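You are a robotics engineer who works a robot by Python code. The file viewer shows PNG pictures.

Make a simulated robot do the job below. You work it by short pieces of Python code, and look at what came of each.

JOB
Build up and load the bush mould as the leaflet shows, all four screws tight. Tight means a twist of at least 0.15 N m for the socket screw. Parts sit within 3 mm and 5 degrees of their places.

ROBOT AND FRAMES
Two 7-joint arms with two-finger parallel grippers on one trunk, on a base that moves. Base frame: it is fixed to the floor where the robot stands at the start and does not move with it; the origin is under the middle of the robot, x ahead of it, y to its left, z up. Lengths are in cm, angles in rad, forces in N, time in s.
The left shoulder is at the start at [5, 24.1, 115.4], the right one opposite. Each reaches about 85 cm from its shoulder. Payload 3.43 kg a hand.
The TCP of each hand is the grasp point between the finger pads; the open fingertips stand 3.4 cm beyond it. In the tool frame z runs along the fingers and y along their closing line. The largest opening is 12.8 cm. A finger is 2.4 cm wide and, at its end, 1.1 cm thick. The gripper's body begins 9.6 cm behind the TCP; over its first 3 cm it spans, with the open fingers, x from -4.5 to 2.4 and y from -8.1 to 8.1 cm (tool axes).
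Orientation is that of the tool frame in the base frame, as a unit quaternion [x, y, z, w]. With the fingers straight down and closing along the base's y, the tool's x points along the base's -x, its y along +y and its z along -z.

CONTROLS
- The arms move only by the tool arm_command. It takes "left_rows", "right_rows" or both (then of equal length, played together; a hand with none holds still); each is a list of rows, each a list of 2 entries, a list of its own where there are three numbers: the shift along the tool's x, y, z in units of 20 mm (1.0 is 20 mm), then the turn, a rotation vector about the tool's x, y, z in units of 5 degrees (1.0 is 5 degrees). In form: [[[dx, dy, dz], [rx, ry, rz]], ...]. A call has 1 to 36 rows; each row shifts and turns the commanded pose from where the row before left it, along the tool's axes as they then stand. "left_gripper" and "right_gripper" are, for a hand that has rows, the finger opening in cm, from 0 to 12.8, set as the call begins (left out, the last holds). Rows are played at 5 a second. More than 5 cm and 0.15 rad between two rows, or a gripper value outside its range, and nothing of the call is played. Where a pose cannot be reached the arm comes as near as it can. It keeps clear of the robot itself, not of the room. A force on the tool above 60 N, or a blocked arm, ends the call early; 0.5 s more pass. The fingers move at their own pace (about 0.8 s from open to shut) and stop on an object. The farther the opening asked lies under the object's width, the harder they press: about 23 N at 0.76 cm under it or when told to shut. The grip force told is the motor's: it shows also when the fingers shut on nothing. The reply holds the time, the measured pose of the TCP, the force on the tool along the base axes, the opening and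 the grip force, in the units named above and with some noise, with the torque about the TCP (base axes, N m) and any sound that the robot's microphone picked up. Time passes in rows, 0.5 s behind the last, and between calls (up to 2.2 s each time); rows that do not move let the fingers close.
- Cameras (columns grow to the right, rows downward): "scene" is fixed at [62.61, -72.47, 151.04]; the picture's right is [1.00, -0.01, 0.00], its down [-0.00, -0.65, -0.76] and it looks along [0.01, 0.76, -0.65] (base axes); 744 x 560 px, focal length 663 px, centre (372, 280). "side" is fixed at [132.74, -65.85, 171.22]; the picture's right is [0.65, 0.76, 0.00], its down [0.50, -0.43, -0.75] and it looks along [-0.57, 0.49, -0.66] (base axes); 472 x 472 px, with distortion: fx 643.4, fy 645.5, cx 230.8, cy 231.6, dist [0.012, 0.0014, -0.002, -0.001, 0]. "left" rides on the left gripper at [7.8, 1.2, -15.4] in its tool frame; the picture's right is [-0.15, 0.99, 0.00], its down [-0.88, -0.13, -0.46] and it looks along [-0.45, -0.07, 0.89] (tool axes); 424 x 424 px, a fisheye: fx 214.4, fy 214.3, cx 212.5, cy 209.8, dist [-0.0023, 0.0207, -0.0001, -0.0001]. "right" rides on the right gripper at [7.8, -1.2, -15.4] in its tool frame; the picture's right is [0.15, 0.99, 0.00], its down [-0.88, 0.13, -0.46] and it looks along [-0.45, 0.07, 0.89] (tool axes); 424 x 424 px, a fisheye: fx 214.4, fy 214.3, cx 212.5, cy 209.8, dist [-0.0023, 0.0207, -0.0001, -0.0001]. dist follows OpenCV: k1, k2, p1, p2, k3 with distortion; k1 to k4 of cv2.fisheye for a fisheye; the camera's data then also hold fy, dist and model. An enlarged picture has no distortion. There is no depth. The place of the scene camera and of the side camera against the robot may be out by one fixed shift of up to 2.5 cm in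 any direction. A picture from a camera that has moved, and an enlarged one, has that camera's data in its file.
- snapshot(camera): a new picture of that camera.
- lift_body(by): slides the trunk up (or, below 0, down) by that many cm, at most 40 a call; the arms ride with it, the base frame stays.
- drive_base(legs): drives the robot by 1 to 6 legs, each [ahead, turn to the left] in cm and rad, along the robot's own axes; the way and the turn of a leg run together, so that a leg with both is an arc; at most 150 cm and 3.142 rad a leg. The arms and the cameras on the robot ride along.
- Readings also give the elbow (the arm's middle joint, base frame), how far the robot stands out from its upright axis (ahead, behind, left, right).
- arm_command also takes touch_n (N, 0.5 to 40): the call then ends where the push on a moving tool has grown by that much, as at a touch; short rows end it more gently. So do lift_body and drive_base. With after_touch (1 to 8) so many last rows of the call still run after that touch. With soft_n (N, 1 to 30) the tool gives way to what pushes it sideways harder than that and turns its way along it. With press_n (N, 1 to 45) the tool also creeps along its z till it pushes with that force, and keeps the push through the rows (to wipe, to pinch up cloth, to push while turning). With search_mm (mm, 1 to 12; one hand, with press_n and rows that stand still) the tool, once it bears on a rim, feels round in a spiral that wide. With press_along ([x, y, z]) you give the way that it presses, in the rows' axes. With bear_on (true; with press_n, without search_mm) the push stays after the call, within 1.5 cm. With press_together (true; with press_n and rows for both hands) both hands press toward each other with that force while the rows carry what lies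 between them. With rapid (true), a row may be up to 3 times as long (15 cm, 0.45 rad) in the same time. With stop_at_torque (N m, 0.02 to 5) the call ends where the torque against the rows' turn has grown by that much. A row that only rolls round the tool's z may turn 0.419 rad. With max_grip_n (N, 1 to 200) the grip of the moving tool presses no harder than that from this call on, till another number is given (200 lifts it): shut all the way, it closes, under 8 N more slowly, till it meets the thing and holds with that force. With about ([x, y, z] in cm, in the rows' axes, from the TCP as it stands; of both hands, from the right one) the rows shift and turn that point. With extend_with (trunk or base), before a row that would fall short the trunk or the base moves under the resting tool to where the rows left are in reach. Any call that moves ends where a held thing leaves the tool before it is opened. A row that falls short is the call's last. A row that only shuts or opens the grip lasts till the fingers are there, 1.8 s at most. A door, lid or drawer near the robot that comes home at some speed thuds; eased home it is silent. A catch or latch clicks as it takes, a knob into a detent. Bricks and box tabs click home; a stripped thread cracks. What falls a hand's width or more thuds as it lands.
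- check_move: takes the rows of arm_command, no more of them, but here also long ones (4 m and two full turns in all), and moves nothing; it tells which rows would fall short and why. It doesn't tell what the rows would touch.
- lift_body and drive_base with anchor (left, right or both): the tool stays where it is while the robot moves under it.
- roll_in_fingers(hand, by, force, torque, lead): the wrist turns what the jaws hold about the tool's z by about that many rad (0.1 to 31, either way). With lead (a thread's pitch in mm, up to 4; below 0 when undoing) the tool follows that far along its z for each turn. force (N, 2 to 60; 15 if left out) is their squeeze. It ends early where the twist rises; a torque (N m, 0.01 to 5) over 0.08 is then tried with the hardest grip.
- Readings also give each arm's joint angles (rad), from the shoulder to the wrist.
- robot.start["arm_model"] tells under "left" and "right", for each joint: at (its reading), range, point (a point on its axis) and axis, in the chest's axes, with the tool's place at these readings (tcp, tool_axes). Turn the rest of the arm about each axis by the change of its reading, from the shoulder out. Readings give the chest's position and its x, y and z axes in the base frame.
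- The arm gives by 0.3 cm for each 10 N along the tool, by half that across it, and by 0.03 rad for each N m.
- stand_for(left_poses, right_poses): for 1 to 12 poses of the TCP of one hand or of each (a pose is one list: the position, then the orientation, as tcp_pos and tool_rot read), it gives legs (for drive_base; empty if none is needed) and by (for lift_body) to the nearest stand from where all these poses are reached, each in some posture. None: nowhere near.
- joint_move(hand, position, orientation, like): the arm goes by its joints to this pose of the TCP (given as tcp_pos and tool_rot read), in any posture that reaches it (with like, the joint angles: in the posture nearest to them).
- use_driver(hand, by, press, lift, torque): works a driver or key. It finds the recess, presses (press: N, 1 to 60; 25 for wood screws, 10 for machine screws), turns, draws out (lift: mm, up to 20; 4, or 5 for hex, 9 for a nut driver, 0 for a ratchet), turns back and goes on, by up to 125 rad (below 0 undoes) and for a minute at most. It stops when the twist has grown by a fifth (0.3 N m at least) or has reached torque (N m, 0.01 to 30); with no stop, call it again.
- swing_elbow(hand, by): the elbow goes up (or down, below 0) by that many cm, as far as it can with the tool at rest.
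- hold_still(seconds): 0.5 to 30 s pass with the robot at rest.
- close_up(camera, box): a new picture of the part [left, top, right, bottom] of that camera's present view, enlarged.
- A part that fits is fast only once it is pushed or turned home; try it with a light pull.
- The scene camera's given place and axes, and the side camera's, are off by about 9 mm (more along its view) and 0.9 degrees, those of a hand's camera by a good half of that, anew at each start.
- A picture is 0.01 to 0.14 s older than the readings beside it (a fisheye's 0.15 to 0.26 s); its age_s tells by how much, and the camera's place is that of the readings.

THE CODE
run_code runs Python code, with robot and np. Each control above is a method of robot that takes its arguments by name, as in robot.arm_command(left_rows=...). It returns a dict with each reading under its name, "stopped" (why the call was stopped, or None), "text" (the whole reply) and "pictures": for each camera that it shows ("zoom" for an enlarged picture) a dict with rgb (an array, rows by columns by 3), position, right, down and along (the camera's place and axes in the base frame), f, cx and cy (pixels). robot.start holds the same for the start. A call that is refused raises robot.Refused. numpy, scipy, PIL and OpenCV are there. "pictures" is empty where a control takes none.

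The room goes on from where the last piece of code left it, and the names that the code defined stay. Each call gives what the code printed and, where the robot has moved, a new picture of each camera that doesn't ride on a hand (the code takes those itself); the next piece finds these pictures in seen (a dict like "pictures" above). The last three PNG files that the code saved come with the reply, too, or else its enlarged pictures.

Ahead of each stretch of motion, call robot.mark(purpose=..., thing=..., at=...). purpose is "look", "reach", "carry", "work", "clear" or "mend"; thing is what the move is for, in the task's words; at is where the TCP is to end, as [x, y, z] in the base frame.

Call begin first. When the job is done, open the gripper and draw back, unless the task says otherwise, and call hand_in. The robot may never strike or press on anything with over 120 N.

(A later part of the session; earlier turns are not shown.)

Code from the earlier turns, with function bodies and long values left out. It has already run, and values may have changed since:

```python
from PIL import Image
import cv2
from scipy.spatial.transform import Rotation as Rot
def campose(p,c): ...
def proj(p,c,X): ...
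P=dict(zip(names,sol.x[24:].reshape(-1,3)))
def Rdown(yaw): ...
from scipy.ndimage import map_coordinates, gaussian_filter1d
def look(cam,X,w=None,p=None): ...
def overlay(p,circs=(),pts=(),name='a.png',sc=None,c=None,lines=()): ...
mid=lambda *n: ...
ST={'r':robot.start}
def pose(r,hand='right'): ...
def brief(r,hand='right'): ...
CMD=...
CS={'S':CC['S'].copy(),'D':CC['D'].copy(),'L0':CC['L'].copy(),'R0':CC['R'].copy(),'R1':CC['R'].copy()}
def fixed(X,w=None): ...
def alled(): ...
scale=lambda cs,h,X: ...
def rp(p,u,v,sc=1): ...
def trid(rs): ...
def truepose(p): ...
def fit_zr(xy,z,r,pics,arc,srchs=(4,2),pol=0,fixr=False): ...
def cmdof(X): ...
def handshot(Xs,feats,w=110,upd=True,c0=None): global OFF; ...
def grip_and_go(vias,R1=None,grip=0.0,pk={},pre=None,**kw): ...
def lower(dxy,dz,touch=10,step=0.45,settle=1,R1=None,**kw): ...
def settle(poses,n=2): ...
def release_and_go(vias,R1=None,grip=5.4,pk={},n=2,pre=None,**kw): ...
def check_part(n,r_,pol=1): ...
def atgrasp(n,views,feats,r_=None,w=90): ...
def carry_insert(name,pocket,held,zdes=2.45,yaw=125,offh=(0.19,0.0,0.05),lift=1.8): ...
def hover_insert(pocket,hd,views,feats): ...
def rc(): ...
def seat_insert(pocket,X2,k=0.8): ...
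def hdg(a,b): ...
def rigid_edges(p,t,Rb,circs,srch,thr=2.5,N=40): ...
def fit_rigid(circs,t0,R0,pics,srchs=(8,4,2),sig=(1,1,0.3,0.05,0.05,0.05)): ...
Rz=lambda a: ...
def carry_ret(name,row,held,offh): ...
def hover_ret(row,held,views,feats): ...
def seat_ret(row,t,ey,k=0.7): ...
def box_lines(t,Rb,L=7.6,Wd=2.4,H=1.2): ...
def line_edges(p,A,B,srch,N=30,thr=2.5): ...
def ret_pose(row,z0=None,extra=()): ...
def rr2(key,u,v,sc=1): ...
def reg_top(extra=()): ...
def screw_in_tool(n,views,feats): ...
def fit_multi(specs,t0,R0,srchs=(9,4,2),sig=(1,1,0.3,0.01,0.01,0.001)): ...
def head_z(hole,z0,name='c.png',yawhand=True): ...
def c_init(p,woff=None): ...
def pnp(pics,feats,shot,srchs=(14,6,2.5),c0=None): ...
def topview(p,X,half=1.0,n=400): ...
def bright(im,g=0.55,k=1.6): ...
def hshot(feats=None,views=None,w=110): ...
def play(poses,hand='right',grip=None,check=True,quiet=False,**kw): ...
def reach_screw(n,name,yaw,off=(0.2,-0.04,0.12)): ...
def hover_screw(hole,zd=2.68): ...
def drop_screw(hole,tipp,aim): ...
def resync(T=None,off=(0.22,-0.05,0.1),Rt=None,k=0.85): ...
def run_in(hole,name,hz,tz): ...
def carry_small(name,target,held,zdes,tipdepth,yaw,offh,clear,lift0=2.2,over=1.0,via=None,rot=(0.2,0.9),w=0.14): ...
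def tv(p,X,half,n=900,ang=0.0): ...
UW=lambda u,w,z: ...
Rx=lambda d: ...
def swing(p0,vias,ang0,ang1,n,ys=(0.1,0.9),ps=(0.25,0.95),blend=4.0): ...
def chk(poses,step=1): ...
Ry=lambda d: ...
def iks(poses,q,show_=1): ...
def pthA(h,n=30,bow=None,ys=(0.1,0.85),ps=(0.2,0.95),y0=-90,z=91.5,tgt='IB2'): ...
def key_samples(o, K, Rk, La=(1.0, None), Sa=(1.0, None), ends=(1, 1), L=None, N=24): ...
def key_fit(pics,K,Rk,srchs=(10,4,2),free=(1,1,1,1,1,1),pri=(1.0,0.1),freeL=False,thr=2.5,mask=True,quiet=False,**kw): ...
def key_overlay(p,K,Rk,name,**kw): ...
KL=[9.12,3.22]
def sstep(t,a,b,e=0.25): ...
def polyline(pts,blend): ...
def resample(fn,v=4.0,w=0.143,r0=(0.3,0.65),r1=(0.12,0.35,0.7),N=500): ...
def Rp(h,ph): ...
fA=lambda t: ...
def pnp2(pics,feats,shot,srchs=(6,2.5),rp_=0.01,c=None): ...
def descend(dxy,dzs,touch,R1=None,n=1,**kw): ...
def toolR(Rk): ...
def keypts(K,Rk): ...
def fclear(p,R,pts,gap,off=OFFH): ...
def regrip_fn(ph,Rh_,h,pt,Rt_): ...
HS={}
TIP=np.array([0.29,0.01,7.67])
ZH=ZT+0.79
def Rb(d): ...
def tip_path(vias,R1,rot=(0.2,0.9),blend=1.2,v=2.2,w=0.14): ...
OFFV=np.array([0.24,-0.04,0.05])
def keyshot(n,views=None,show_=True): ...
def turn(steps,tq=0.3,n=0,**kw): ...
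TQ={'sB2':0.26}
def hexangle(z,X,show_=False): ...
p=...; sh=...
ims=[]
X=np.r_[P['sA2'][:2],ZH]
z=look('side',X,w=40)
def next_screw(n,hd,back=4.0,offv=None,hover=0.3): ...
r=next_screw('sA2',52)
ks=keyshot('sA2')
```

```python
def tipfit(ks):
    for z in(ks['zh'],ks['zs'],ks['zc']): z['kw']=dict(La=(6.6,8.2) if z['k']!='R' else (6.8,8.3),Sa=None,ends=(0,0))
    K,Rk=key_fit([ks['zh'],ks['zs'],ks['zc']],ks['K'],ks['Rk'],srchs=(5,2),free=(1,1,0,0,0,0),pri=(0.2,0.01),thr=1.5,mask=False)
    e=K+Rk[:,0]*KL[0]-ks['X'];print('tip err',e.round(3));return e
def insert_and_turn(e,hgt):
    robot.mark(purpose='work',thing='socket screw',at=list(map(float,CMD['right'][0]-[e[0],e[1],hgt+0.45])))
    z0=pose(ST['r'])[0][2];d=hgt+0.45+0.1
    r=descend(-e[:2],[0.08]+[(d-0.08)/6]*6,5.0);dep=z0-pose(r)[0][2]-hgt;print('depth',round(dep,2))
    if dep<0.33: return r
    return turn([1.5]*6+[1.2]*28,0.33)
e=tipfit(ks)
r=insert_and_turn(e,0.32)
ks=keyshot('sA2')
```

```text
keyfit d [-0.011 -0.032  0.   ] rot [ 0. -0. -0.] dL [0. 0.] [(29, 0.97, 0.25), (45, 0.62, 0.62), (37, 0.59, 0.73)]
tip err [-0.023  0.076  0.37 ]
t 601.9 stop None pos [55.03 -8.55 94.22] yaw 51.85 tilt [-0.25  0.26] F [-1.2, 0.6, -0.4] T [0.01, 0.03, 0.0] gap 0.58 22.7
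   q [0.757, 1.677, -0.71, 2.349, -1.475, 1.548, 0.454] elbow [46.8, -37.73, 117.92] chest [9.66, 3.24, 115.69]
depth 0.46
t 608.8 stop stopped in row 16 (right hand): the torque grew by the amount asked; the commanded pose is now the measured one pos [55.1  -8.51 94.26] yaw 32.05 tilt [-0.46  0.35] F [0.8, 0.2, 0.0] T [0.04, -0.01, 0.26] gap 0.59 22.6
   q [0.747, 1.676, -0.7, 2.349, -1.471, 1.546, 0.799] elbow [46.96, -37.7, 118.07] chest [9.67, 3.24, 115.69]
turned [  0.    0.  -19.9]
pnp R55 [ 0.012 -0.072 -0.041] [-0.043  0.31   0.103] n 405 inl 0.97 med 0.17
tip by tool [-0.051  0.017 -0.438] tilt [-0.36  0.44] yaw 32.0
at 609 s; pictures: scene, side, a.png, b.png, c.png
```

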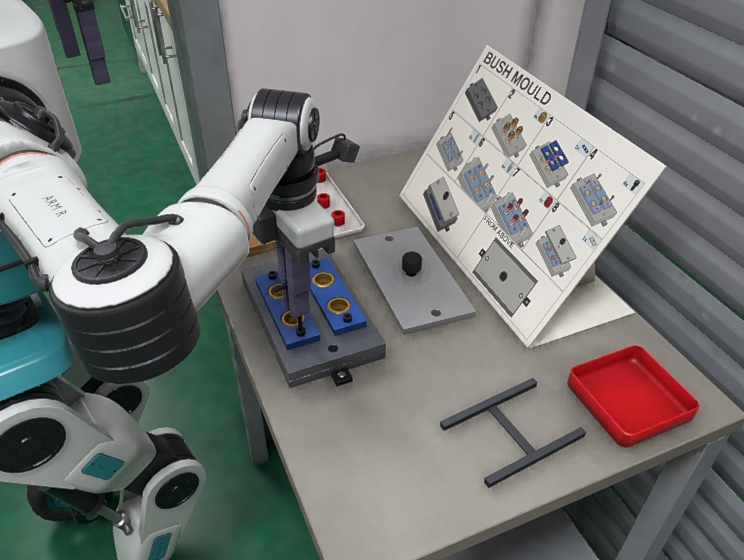

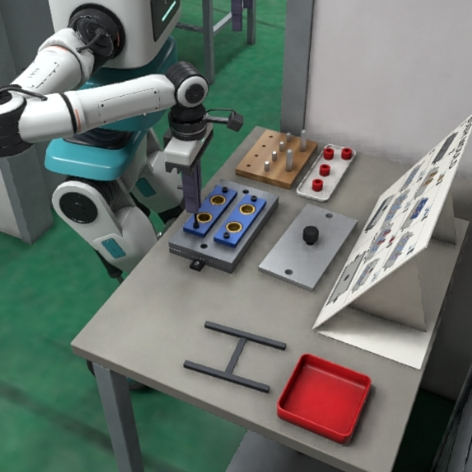

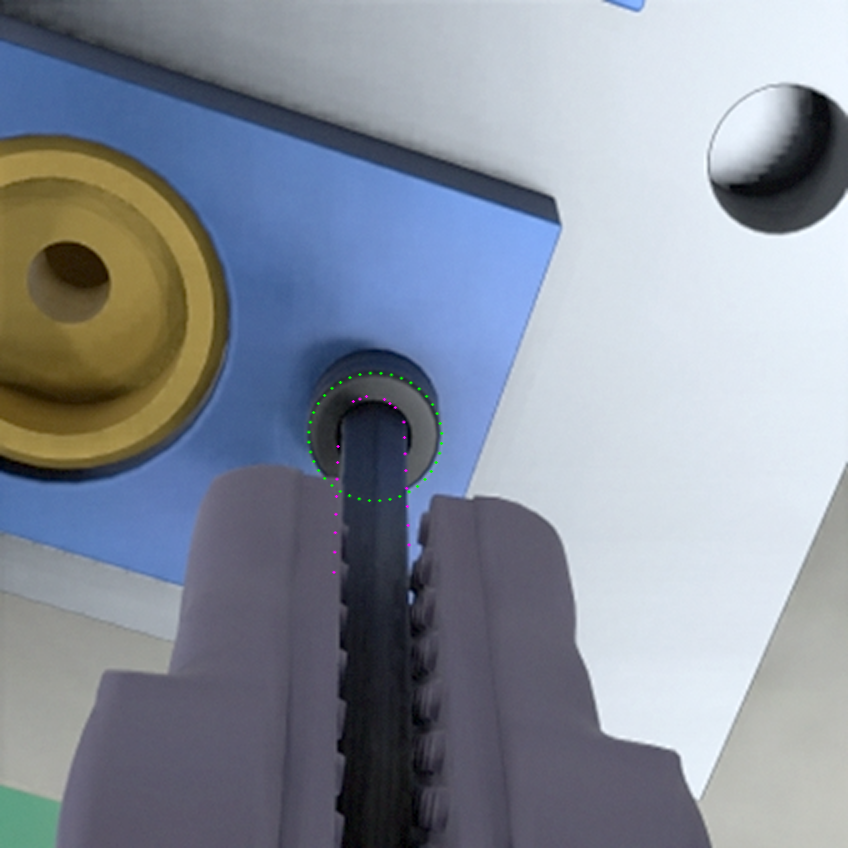

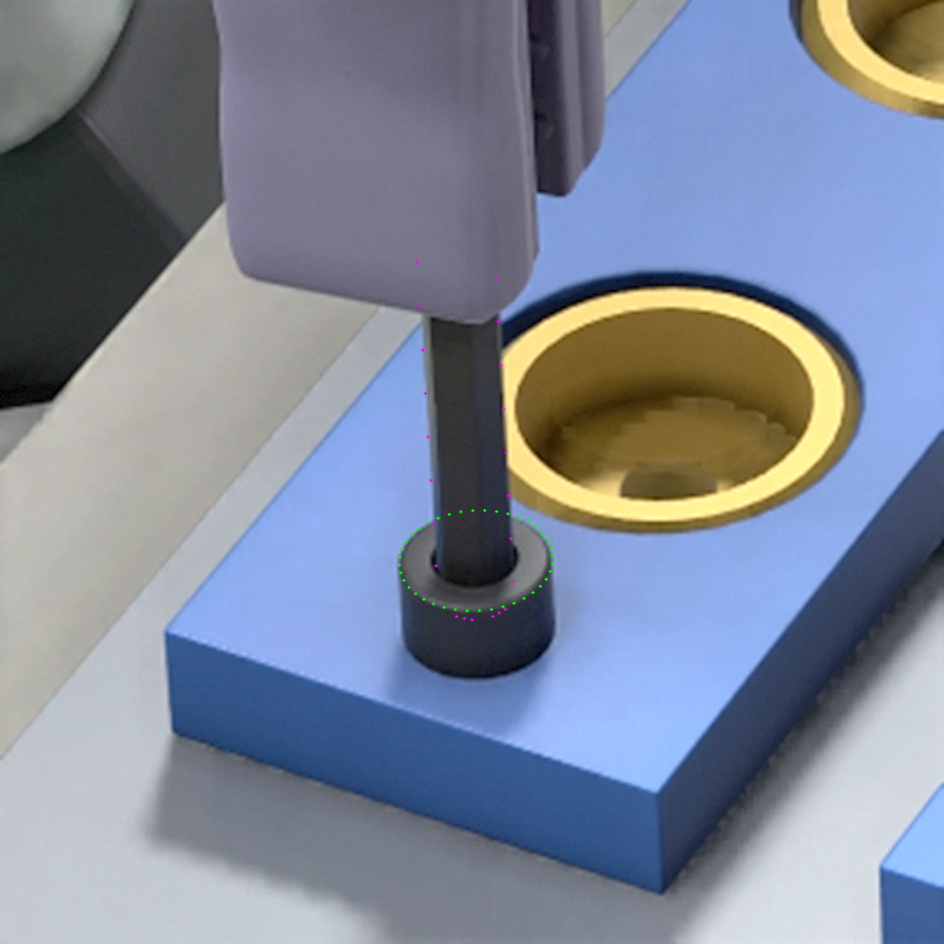

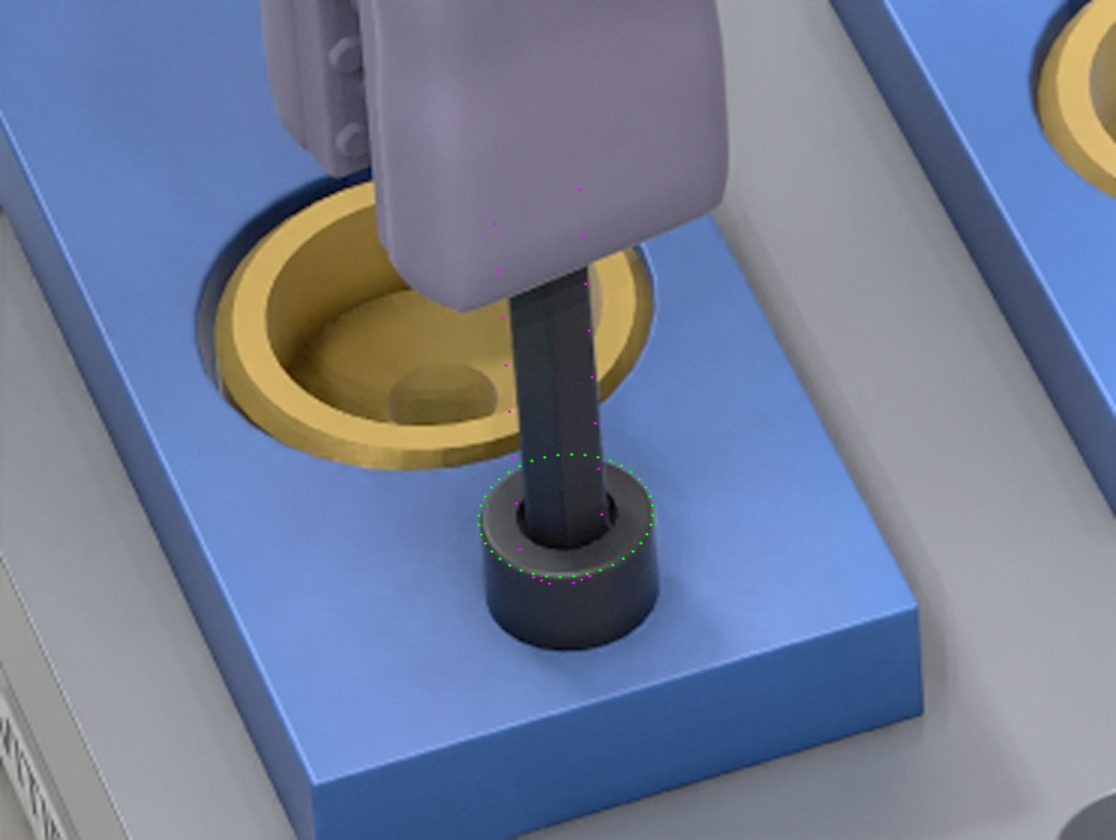

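```python
TQ['sA2']=0.26
def sync(ks,k=0.7):
    pr,Rr=pose(ST['r']);Rm_=Rot.from_matrix(np.array([Rr,ks['R']])).mean().as_matrix();yw=np.arctan2(Rm_[1,0],Rm_[0,0]);Rv=Rdown(yw)
    CMD['right']=(ks['T']-OFFV,Rot.from_rotvec(k*Rot.from_matrix(Rm_@Rv.T).as_rotvec()).as_matrix()@Rv);print('sync',CMD['right'][0],pr)
ims=[]
for n in('sA1','sB1'):
    X=np.r_[P[n][:2],ZH];z=look('right',X,w=71,p=ks['p']);z['shot']=ks['sh'];ims.append(bright(tv(z,X,0.8,420),0.6,1.8))
hx=np.hstack(ims)
sync(ks);TIP=np.array([0.30,0.02,7.69])
r=next_screw('sA1',48)
ks=keyshot('sA1');e=tipfit(ks)
Image.fromarray(hx).save('d.png')
```

```text
sync [54.952 -8.558 94.216] [55.1  -8.51 94.26]
t 611.3 stop None pos [50.12  3.33 94.98] yaw 48.05 tilt [-0.09  0.21] F [0.4, 0.3, -0.1] T [-0.02, -0.02, -0.02] gap 0.57 22.6
   q [1.176, 1.098, -1.005, 2.353, -1.55, 1.838, 1.021] elbow [56.22, -25.29, 110.52] chest [9.74, 3.32, 115.47]
8 [0.106 0.118 0.007]
pnp R56 [ 0.025 -0.266  0.019] [-3.605 -1.985 -1.696] n 409 inl 0.98 med 0.17
tip by tool [ 0.108 -0.026  0.307] tilt [-0.18  0.17] yaw 47.9
keyfit d [ 0.043 -0.016 -0.   ] rot [ 0.  0. -0.] dL [0. 0.] [(26, 0.46, 0.43), (48, 0.88, 0.67), (2, 0.5, 0.3)]
tip err [ 0.151 -0.042  0.307]
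at 611 s; pictures: scene, side, b.png, c.png, d.png
```

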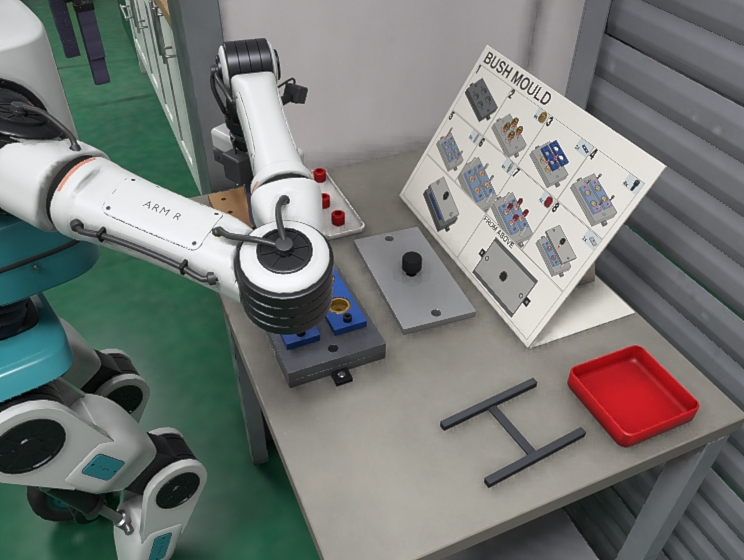

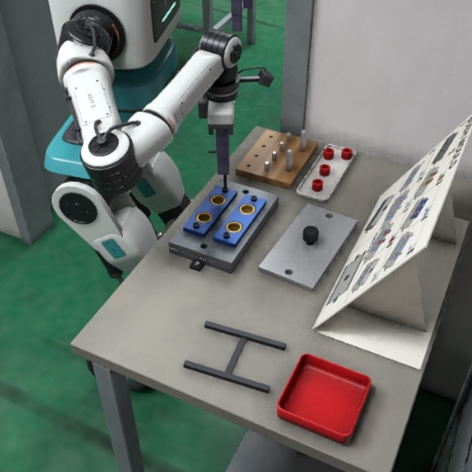

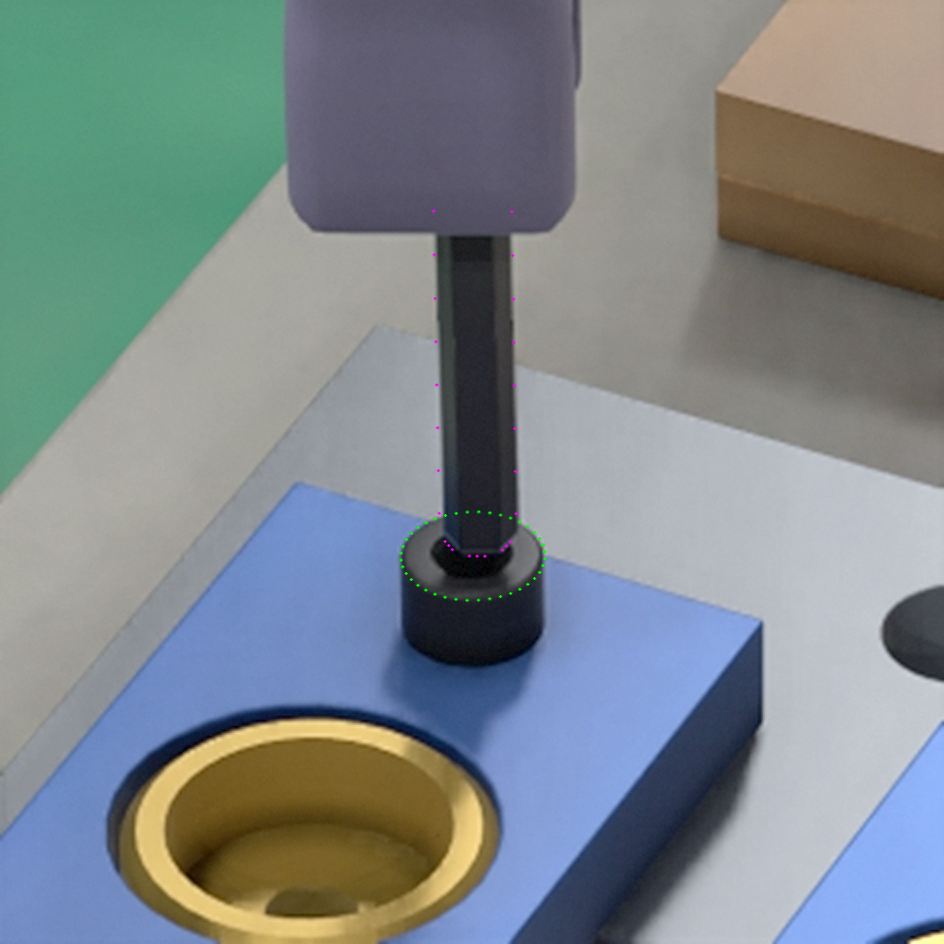

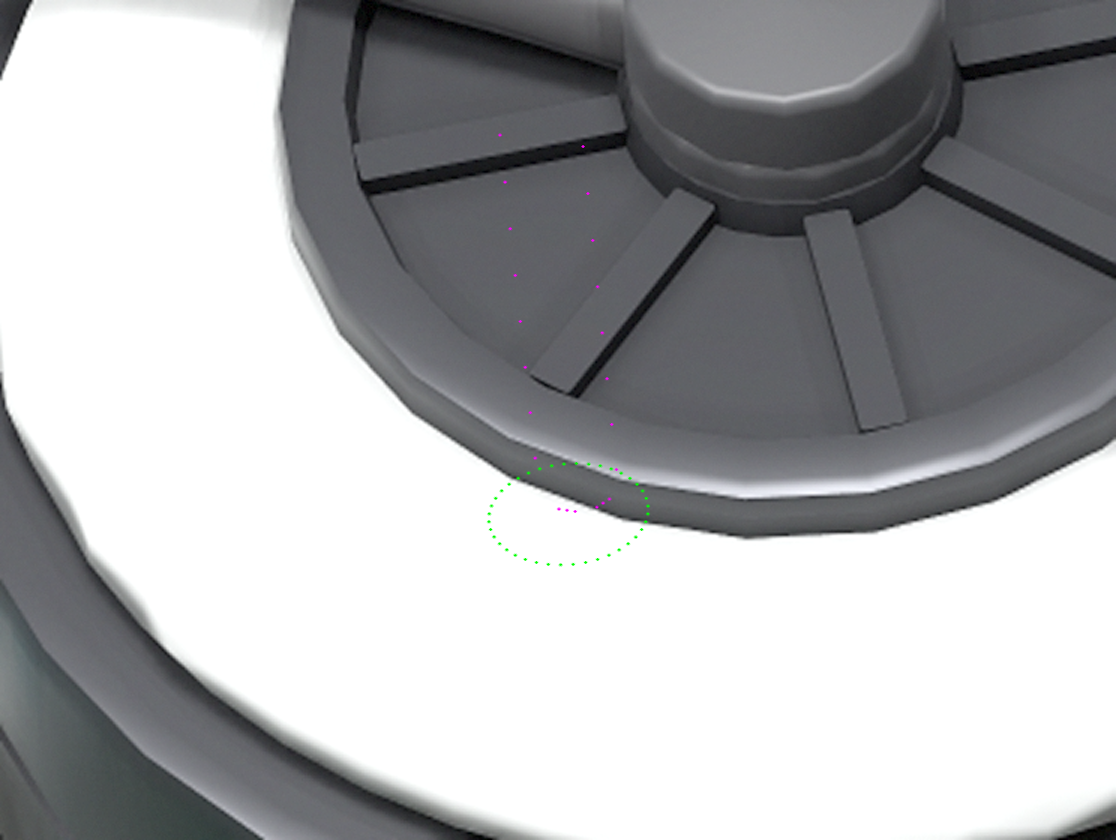

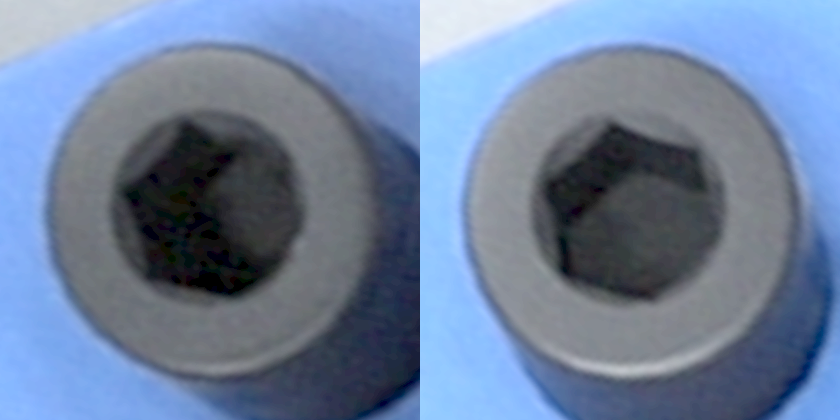

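View /tmp/a.png

```text
The path /tmp/a.png does not exist. Please provide a valid path.
```

```python
z=ks['zh'];c=CS[z['shot']];S=key_samples(campose(z,c)[0],ks['K'],ks['Rk'],N=8,La=(5.5,None),Sa=None)
z2=dict(z);z2['rgb']=bright(z['rgb'],0.7,1.3)
overlay(z2,[(ks['X'],0.65)],pts=proj(z,c,ks['K']+np.array([s[0] for s in S])@ks['Rk'].T),name='a.png',c=c,sc=3)
```

```text
at 611 s; pictures: a.png
```

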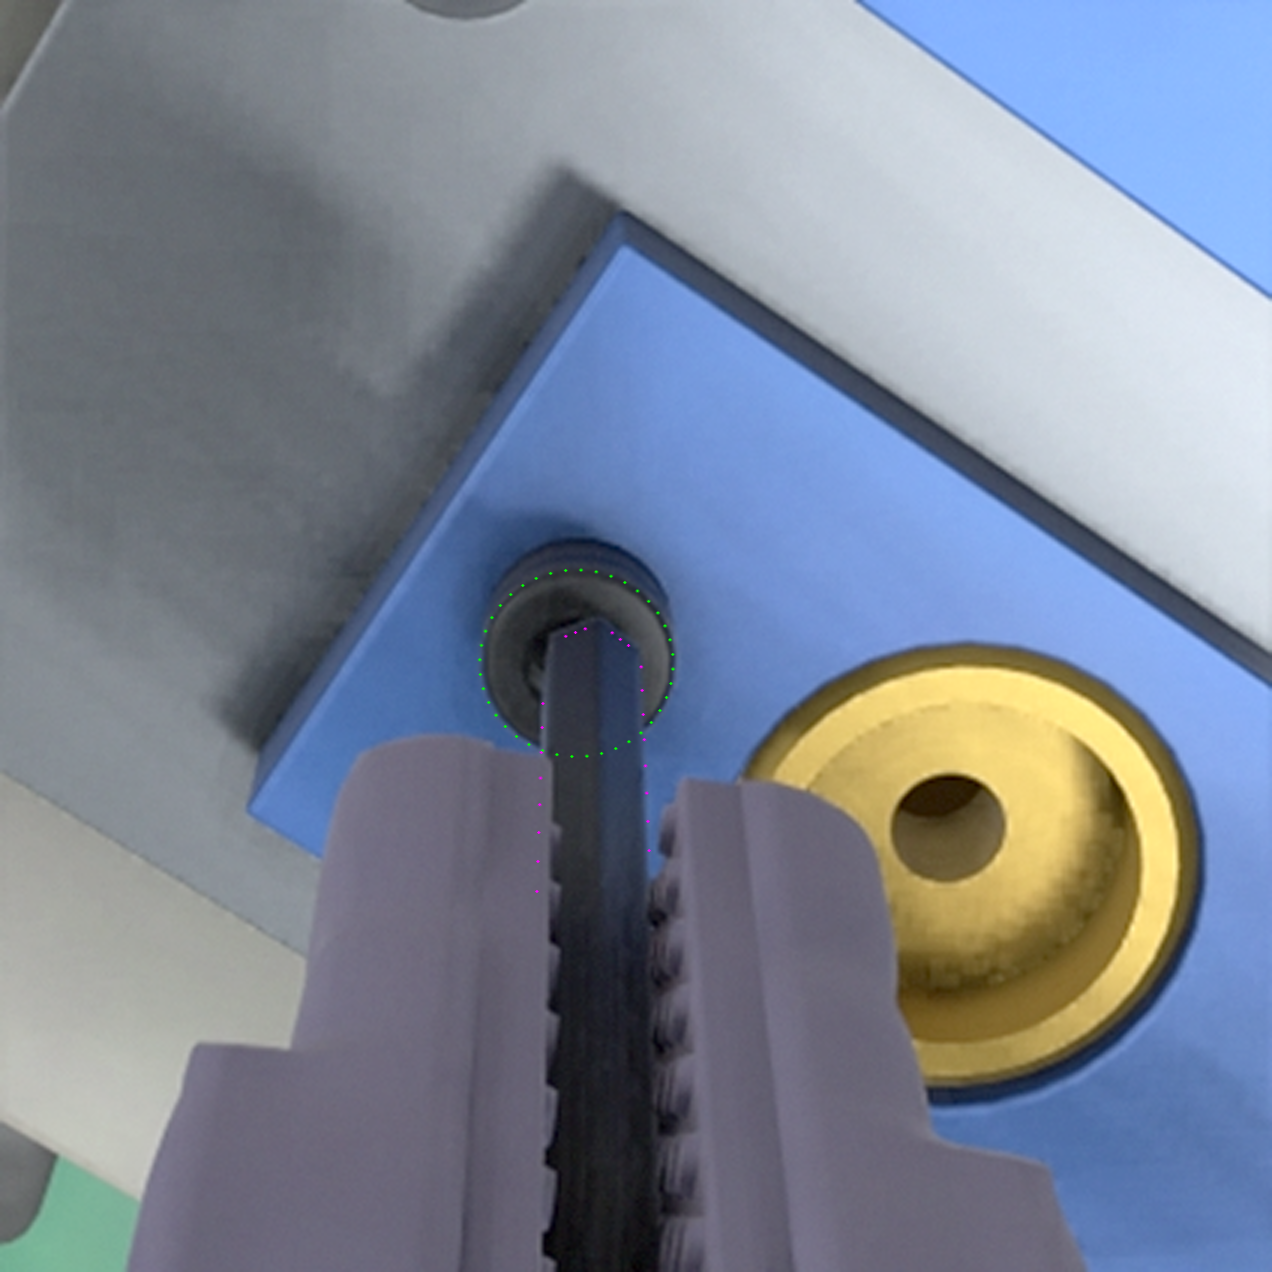

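```python
TIP=np.array([0.33,0.02,7.67])
r=insert_and_turn(np.array([0.13,-0.005,0]),0.33)
ks=keyshot('sA1')
```

```text
t 612.9 stop stopped in row 5 (right hand): the force on the tool changed by as much as was asked; the commanded pose now lies on the row's line, as far along as the tool got pos [49.84  3.18 94.73] yaw 48.05 tilt [-0.04  0.36] F [-0.3, -1.1, 0.0] T [0.01, 0.0, -0.03] gap 0.57 22.8
   q [1.168, 1.098, -1.007, 2.361, -1.559, 1.833, 1.026] elbow [56.37, -25.24, 110.27] chest [9.74, 3.32, 115.47]
depth -0.08
pnp R57 [-0.032 -0.165 -0.137] [-4.167 -3.029 -0.714] n 407 inl 0.99 med 0.19
tip by tool [-0.135  0.005  0.078] tilt [-0.25  0.26] yaw 48.0
at 613 s; pictures: scene, side, a.png, b.png, c.png
```

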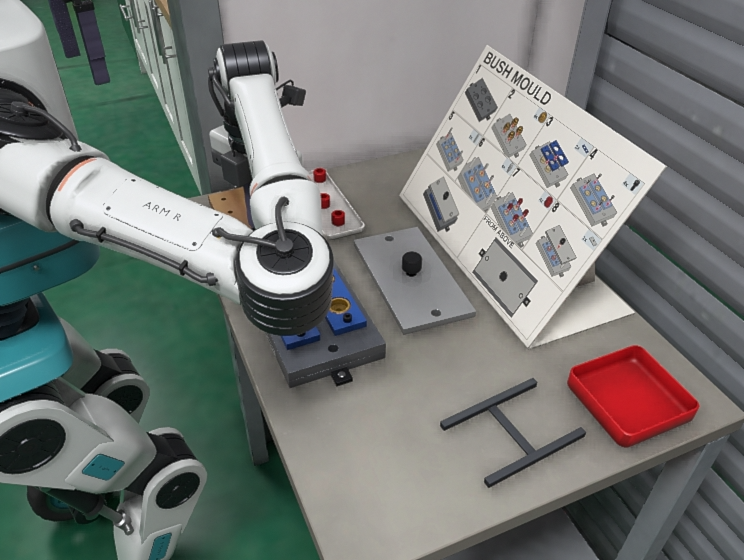

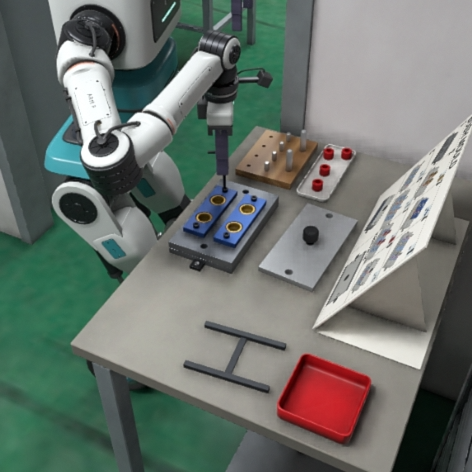

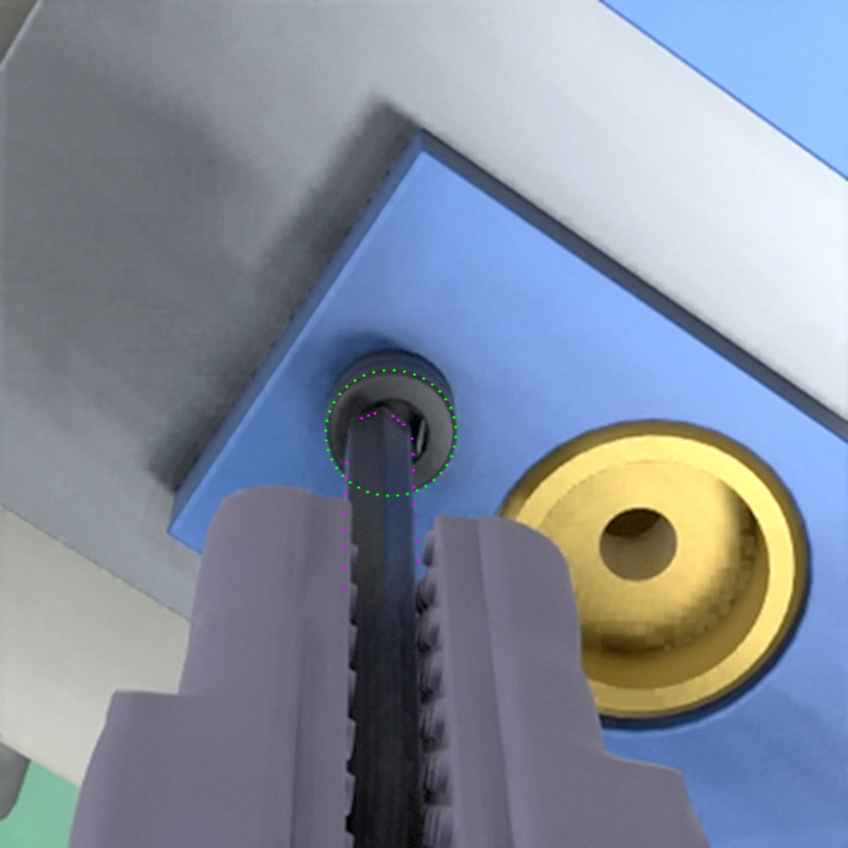

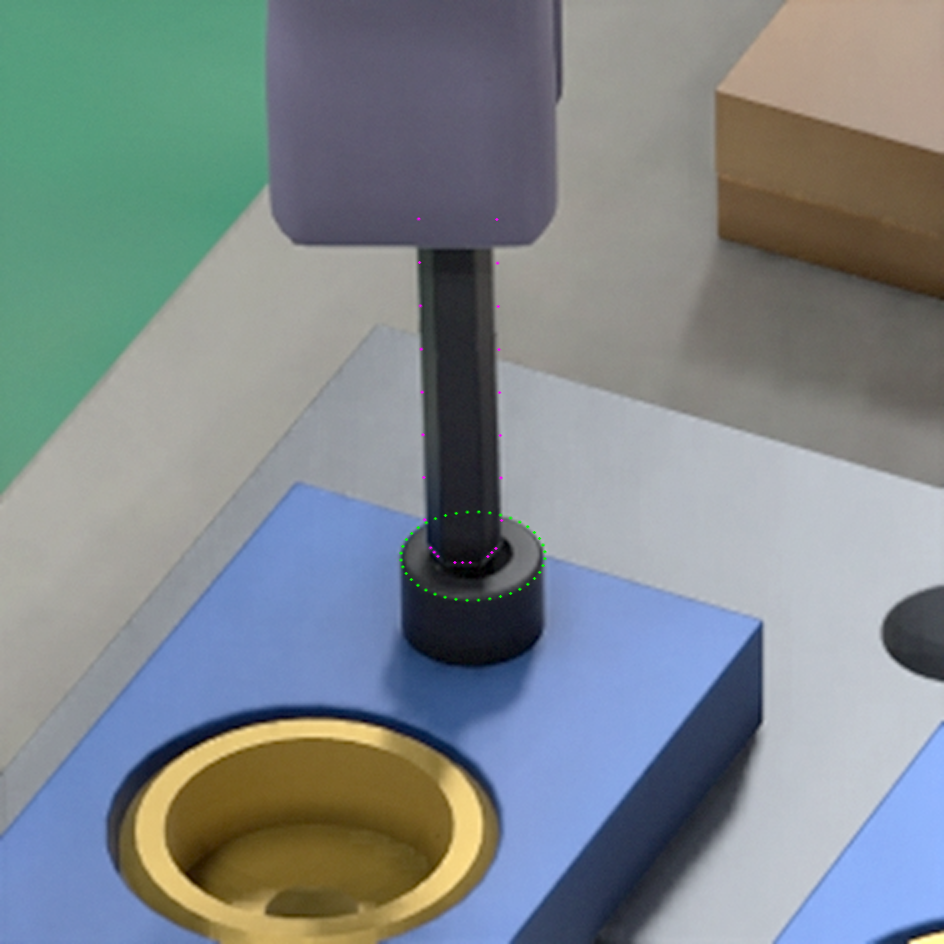

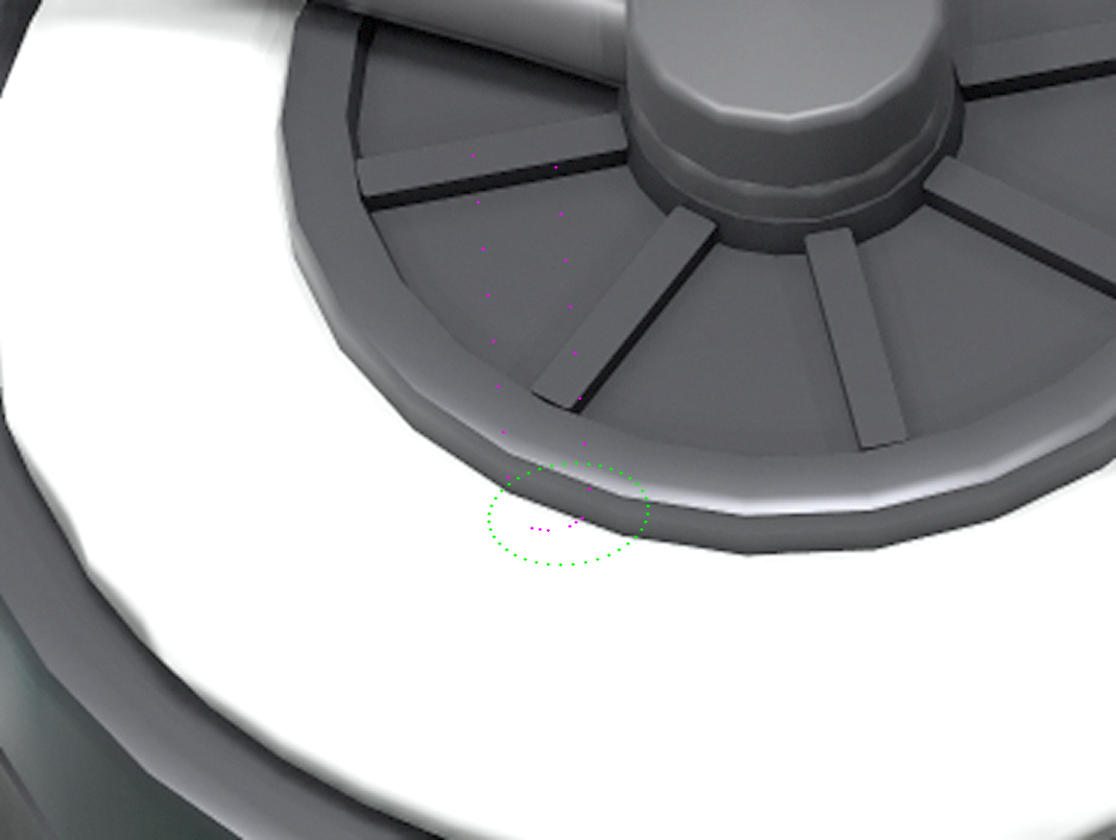

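```python
print(rc())
r=insert_and_turn(np.array([-0.115,0.0,0]),0.06)
ks=keyshot('sA1')
```

```text
[-0.044 -0.037 -0.   ]
t 614.1 stop stopped in row 3 (right hand): the force on the tool changed by as much as was asked; the commanded pose now lies on the row's line, as far along as the tool got pos [49.89  3.19 94.73] yaw 48.05 tilt [-0.04  0.36] F [0.7, -0.9, 0.6] T [-0.01, 0.0, 0.0] gap 0.57 22.8
   q [1.168, 1.098, -1.007, 2.36, -1.559, 1.833, 1.026] elbow [56.37, -25.24, 110.27] chest [9.74, 3.32, 115.47]
depth -0.06
pnp R58 [-0.052 -0.185 -0.106] [-4.649 -2.235 -0.065] n 403 inl 0.99 med 0.2
tip by tool [-0.087  0.009  0.045] tilt [-0.22  0.2 ] yaw 47.9
at 614 s; pictures: scene, side, a.png, b.png, c.png
```

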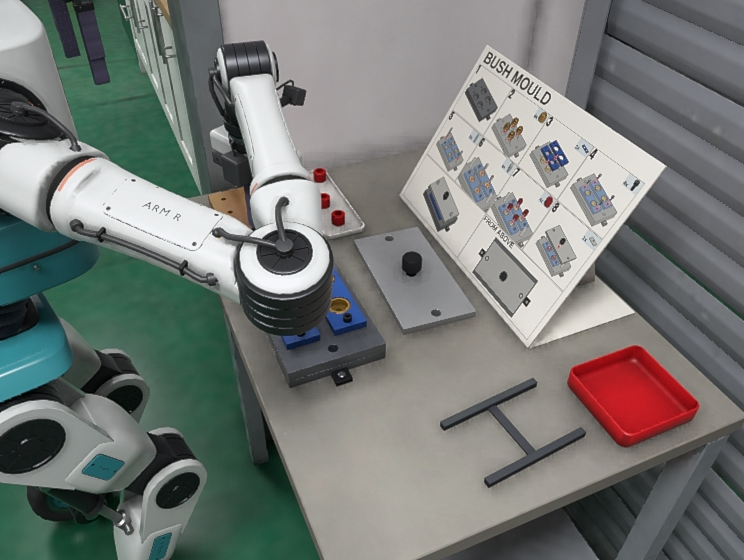

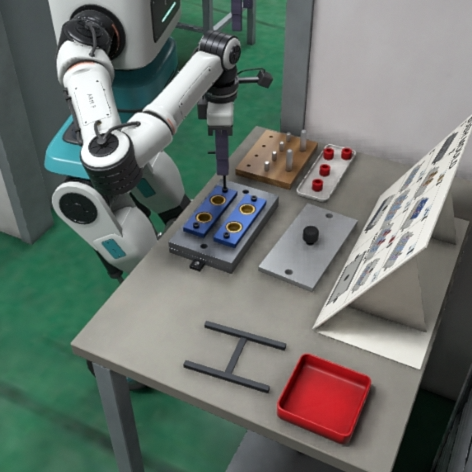

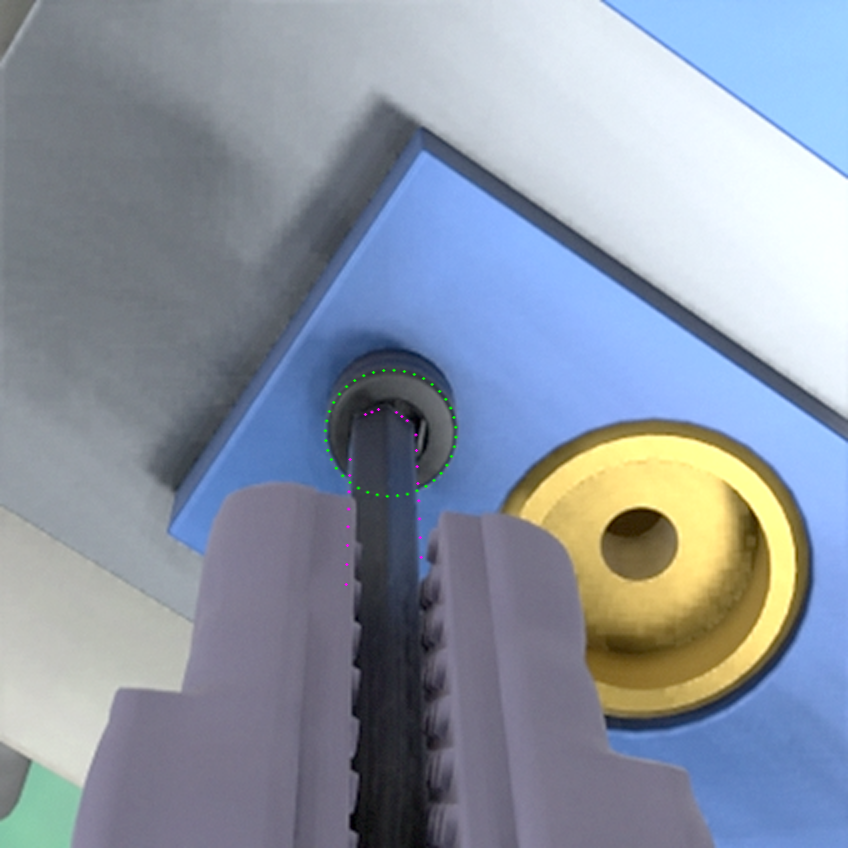

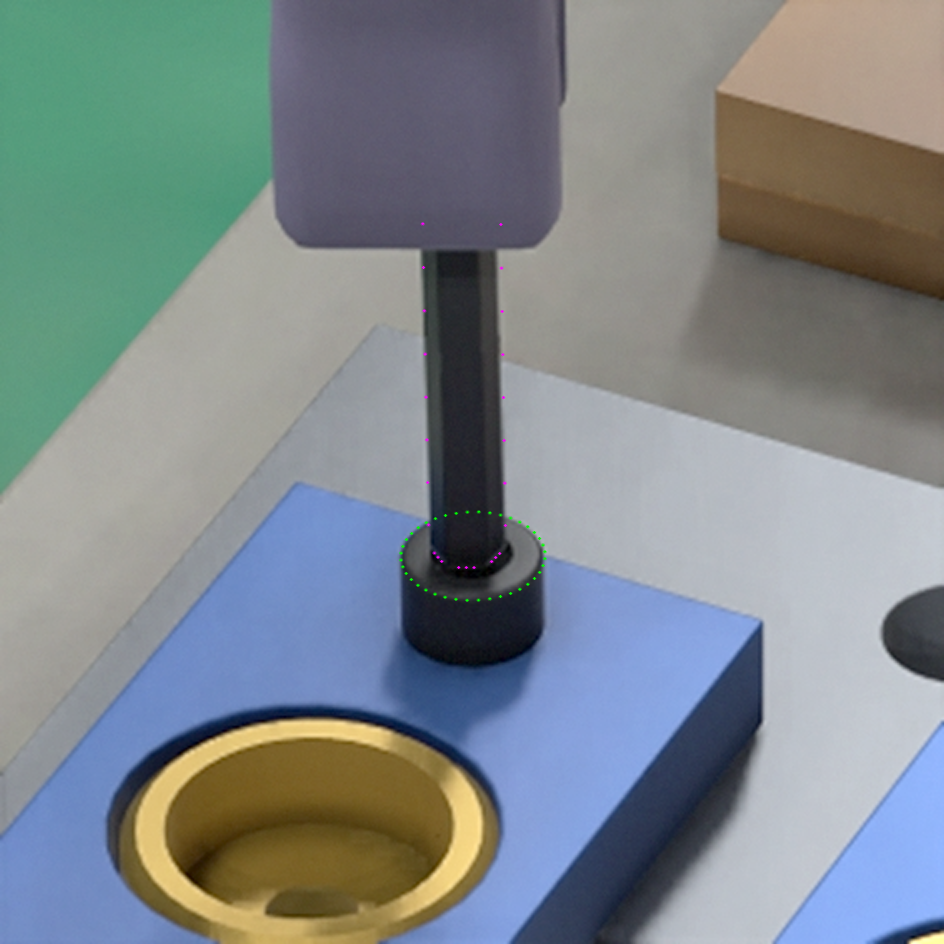

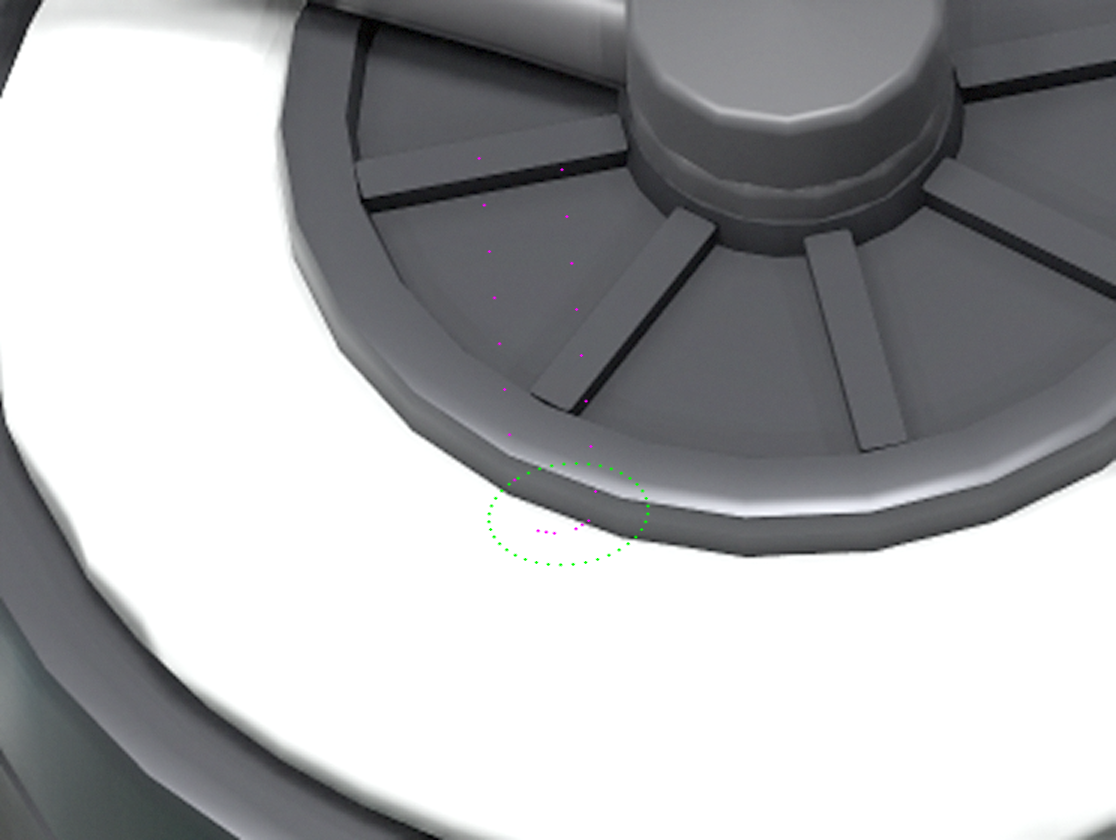

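```python
z0=pose(ST['r'])[0][2]
r=robot.arm_command(right_rows=[[[0,0,0],[0,0,0]]]*2,press_n=7,search_mm=2);ST['r']=r;brief(r)
print(z0-pose(r)[0][2],[l for l in r['text'].split('\n') if 'search' in l or 'touch' in l or 'sank' in l])
ks=keyshot('sA1')
```

```text
t 631.1 stop None pos [50.18  3.19 94.29] yaw 47.9 tilt [-0.48  0.79] F [2.3, 0.3, 4.5] T [-0.01, -0.05, -0.02] gap 0.57 23.1
   q [1.131, 1.108, -0.988, 2.354, -1.574, 1.819, 1.004] elbow [56.05, -25.86, 109.91] chest [9.72, 3.33, 115.47]
0.4399999999999977 ['the right tool went since the first touch: [0.18, -0.04, -0.53]']
pnp R59 [ 0.036 -0.096  0.033] [ 0.051 -1.313  2.002] n 363 inl 0.98 med 0.16
tip by tool [ 0.066  0.02  -0.469] tilt [-0.49  0.77] yaw 47.6
at 631 s; pictures: scene, side, a.png, b.png, c.png
```

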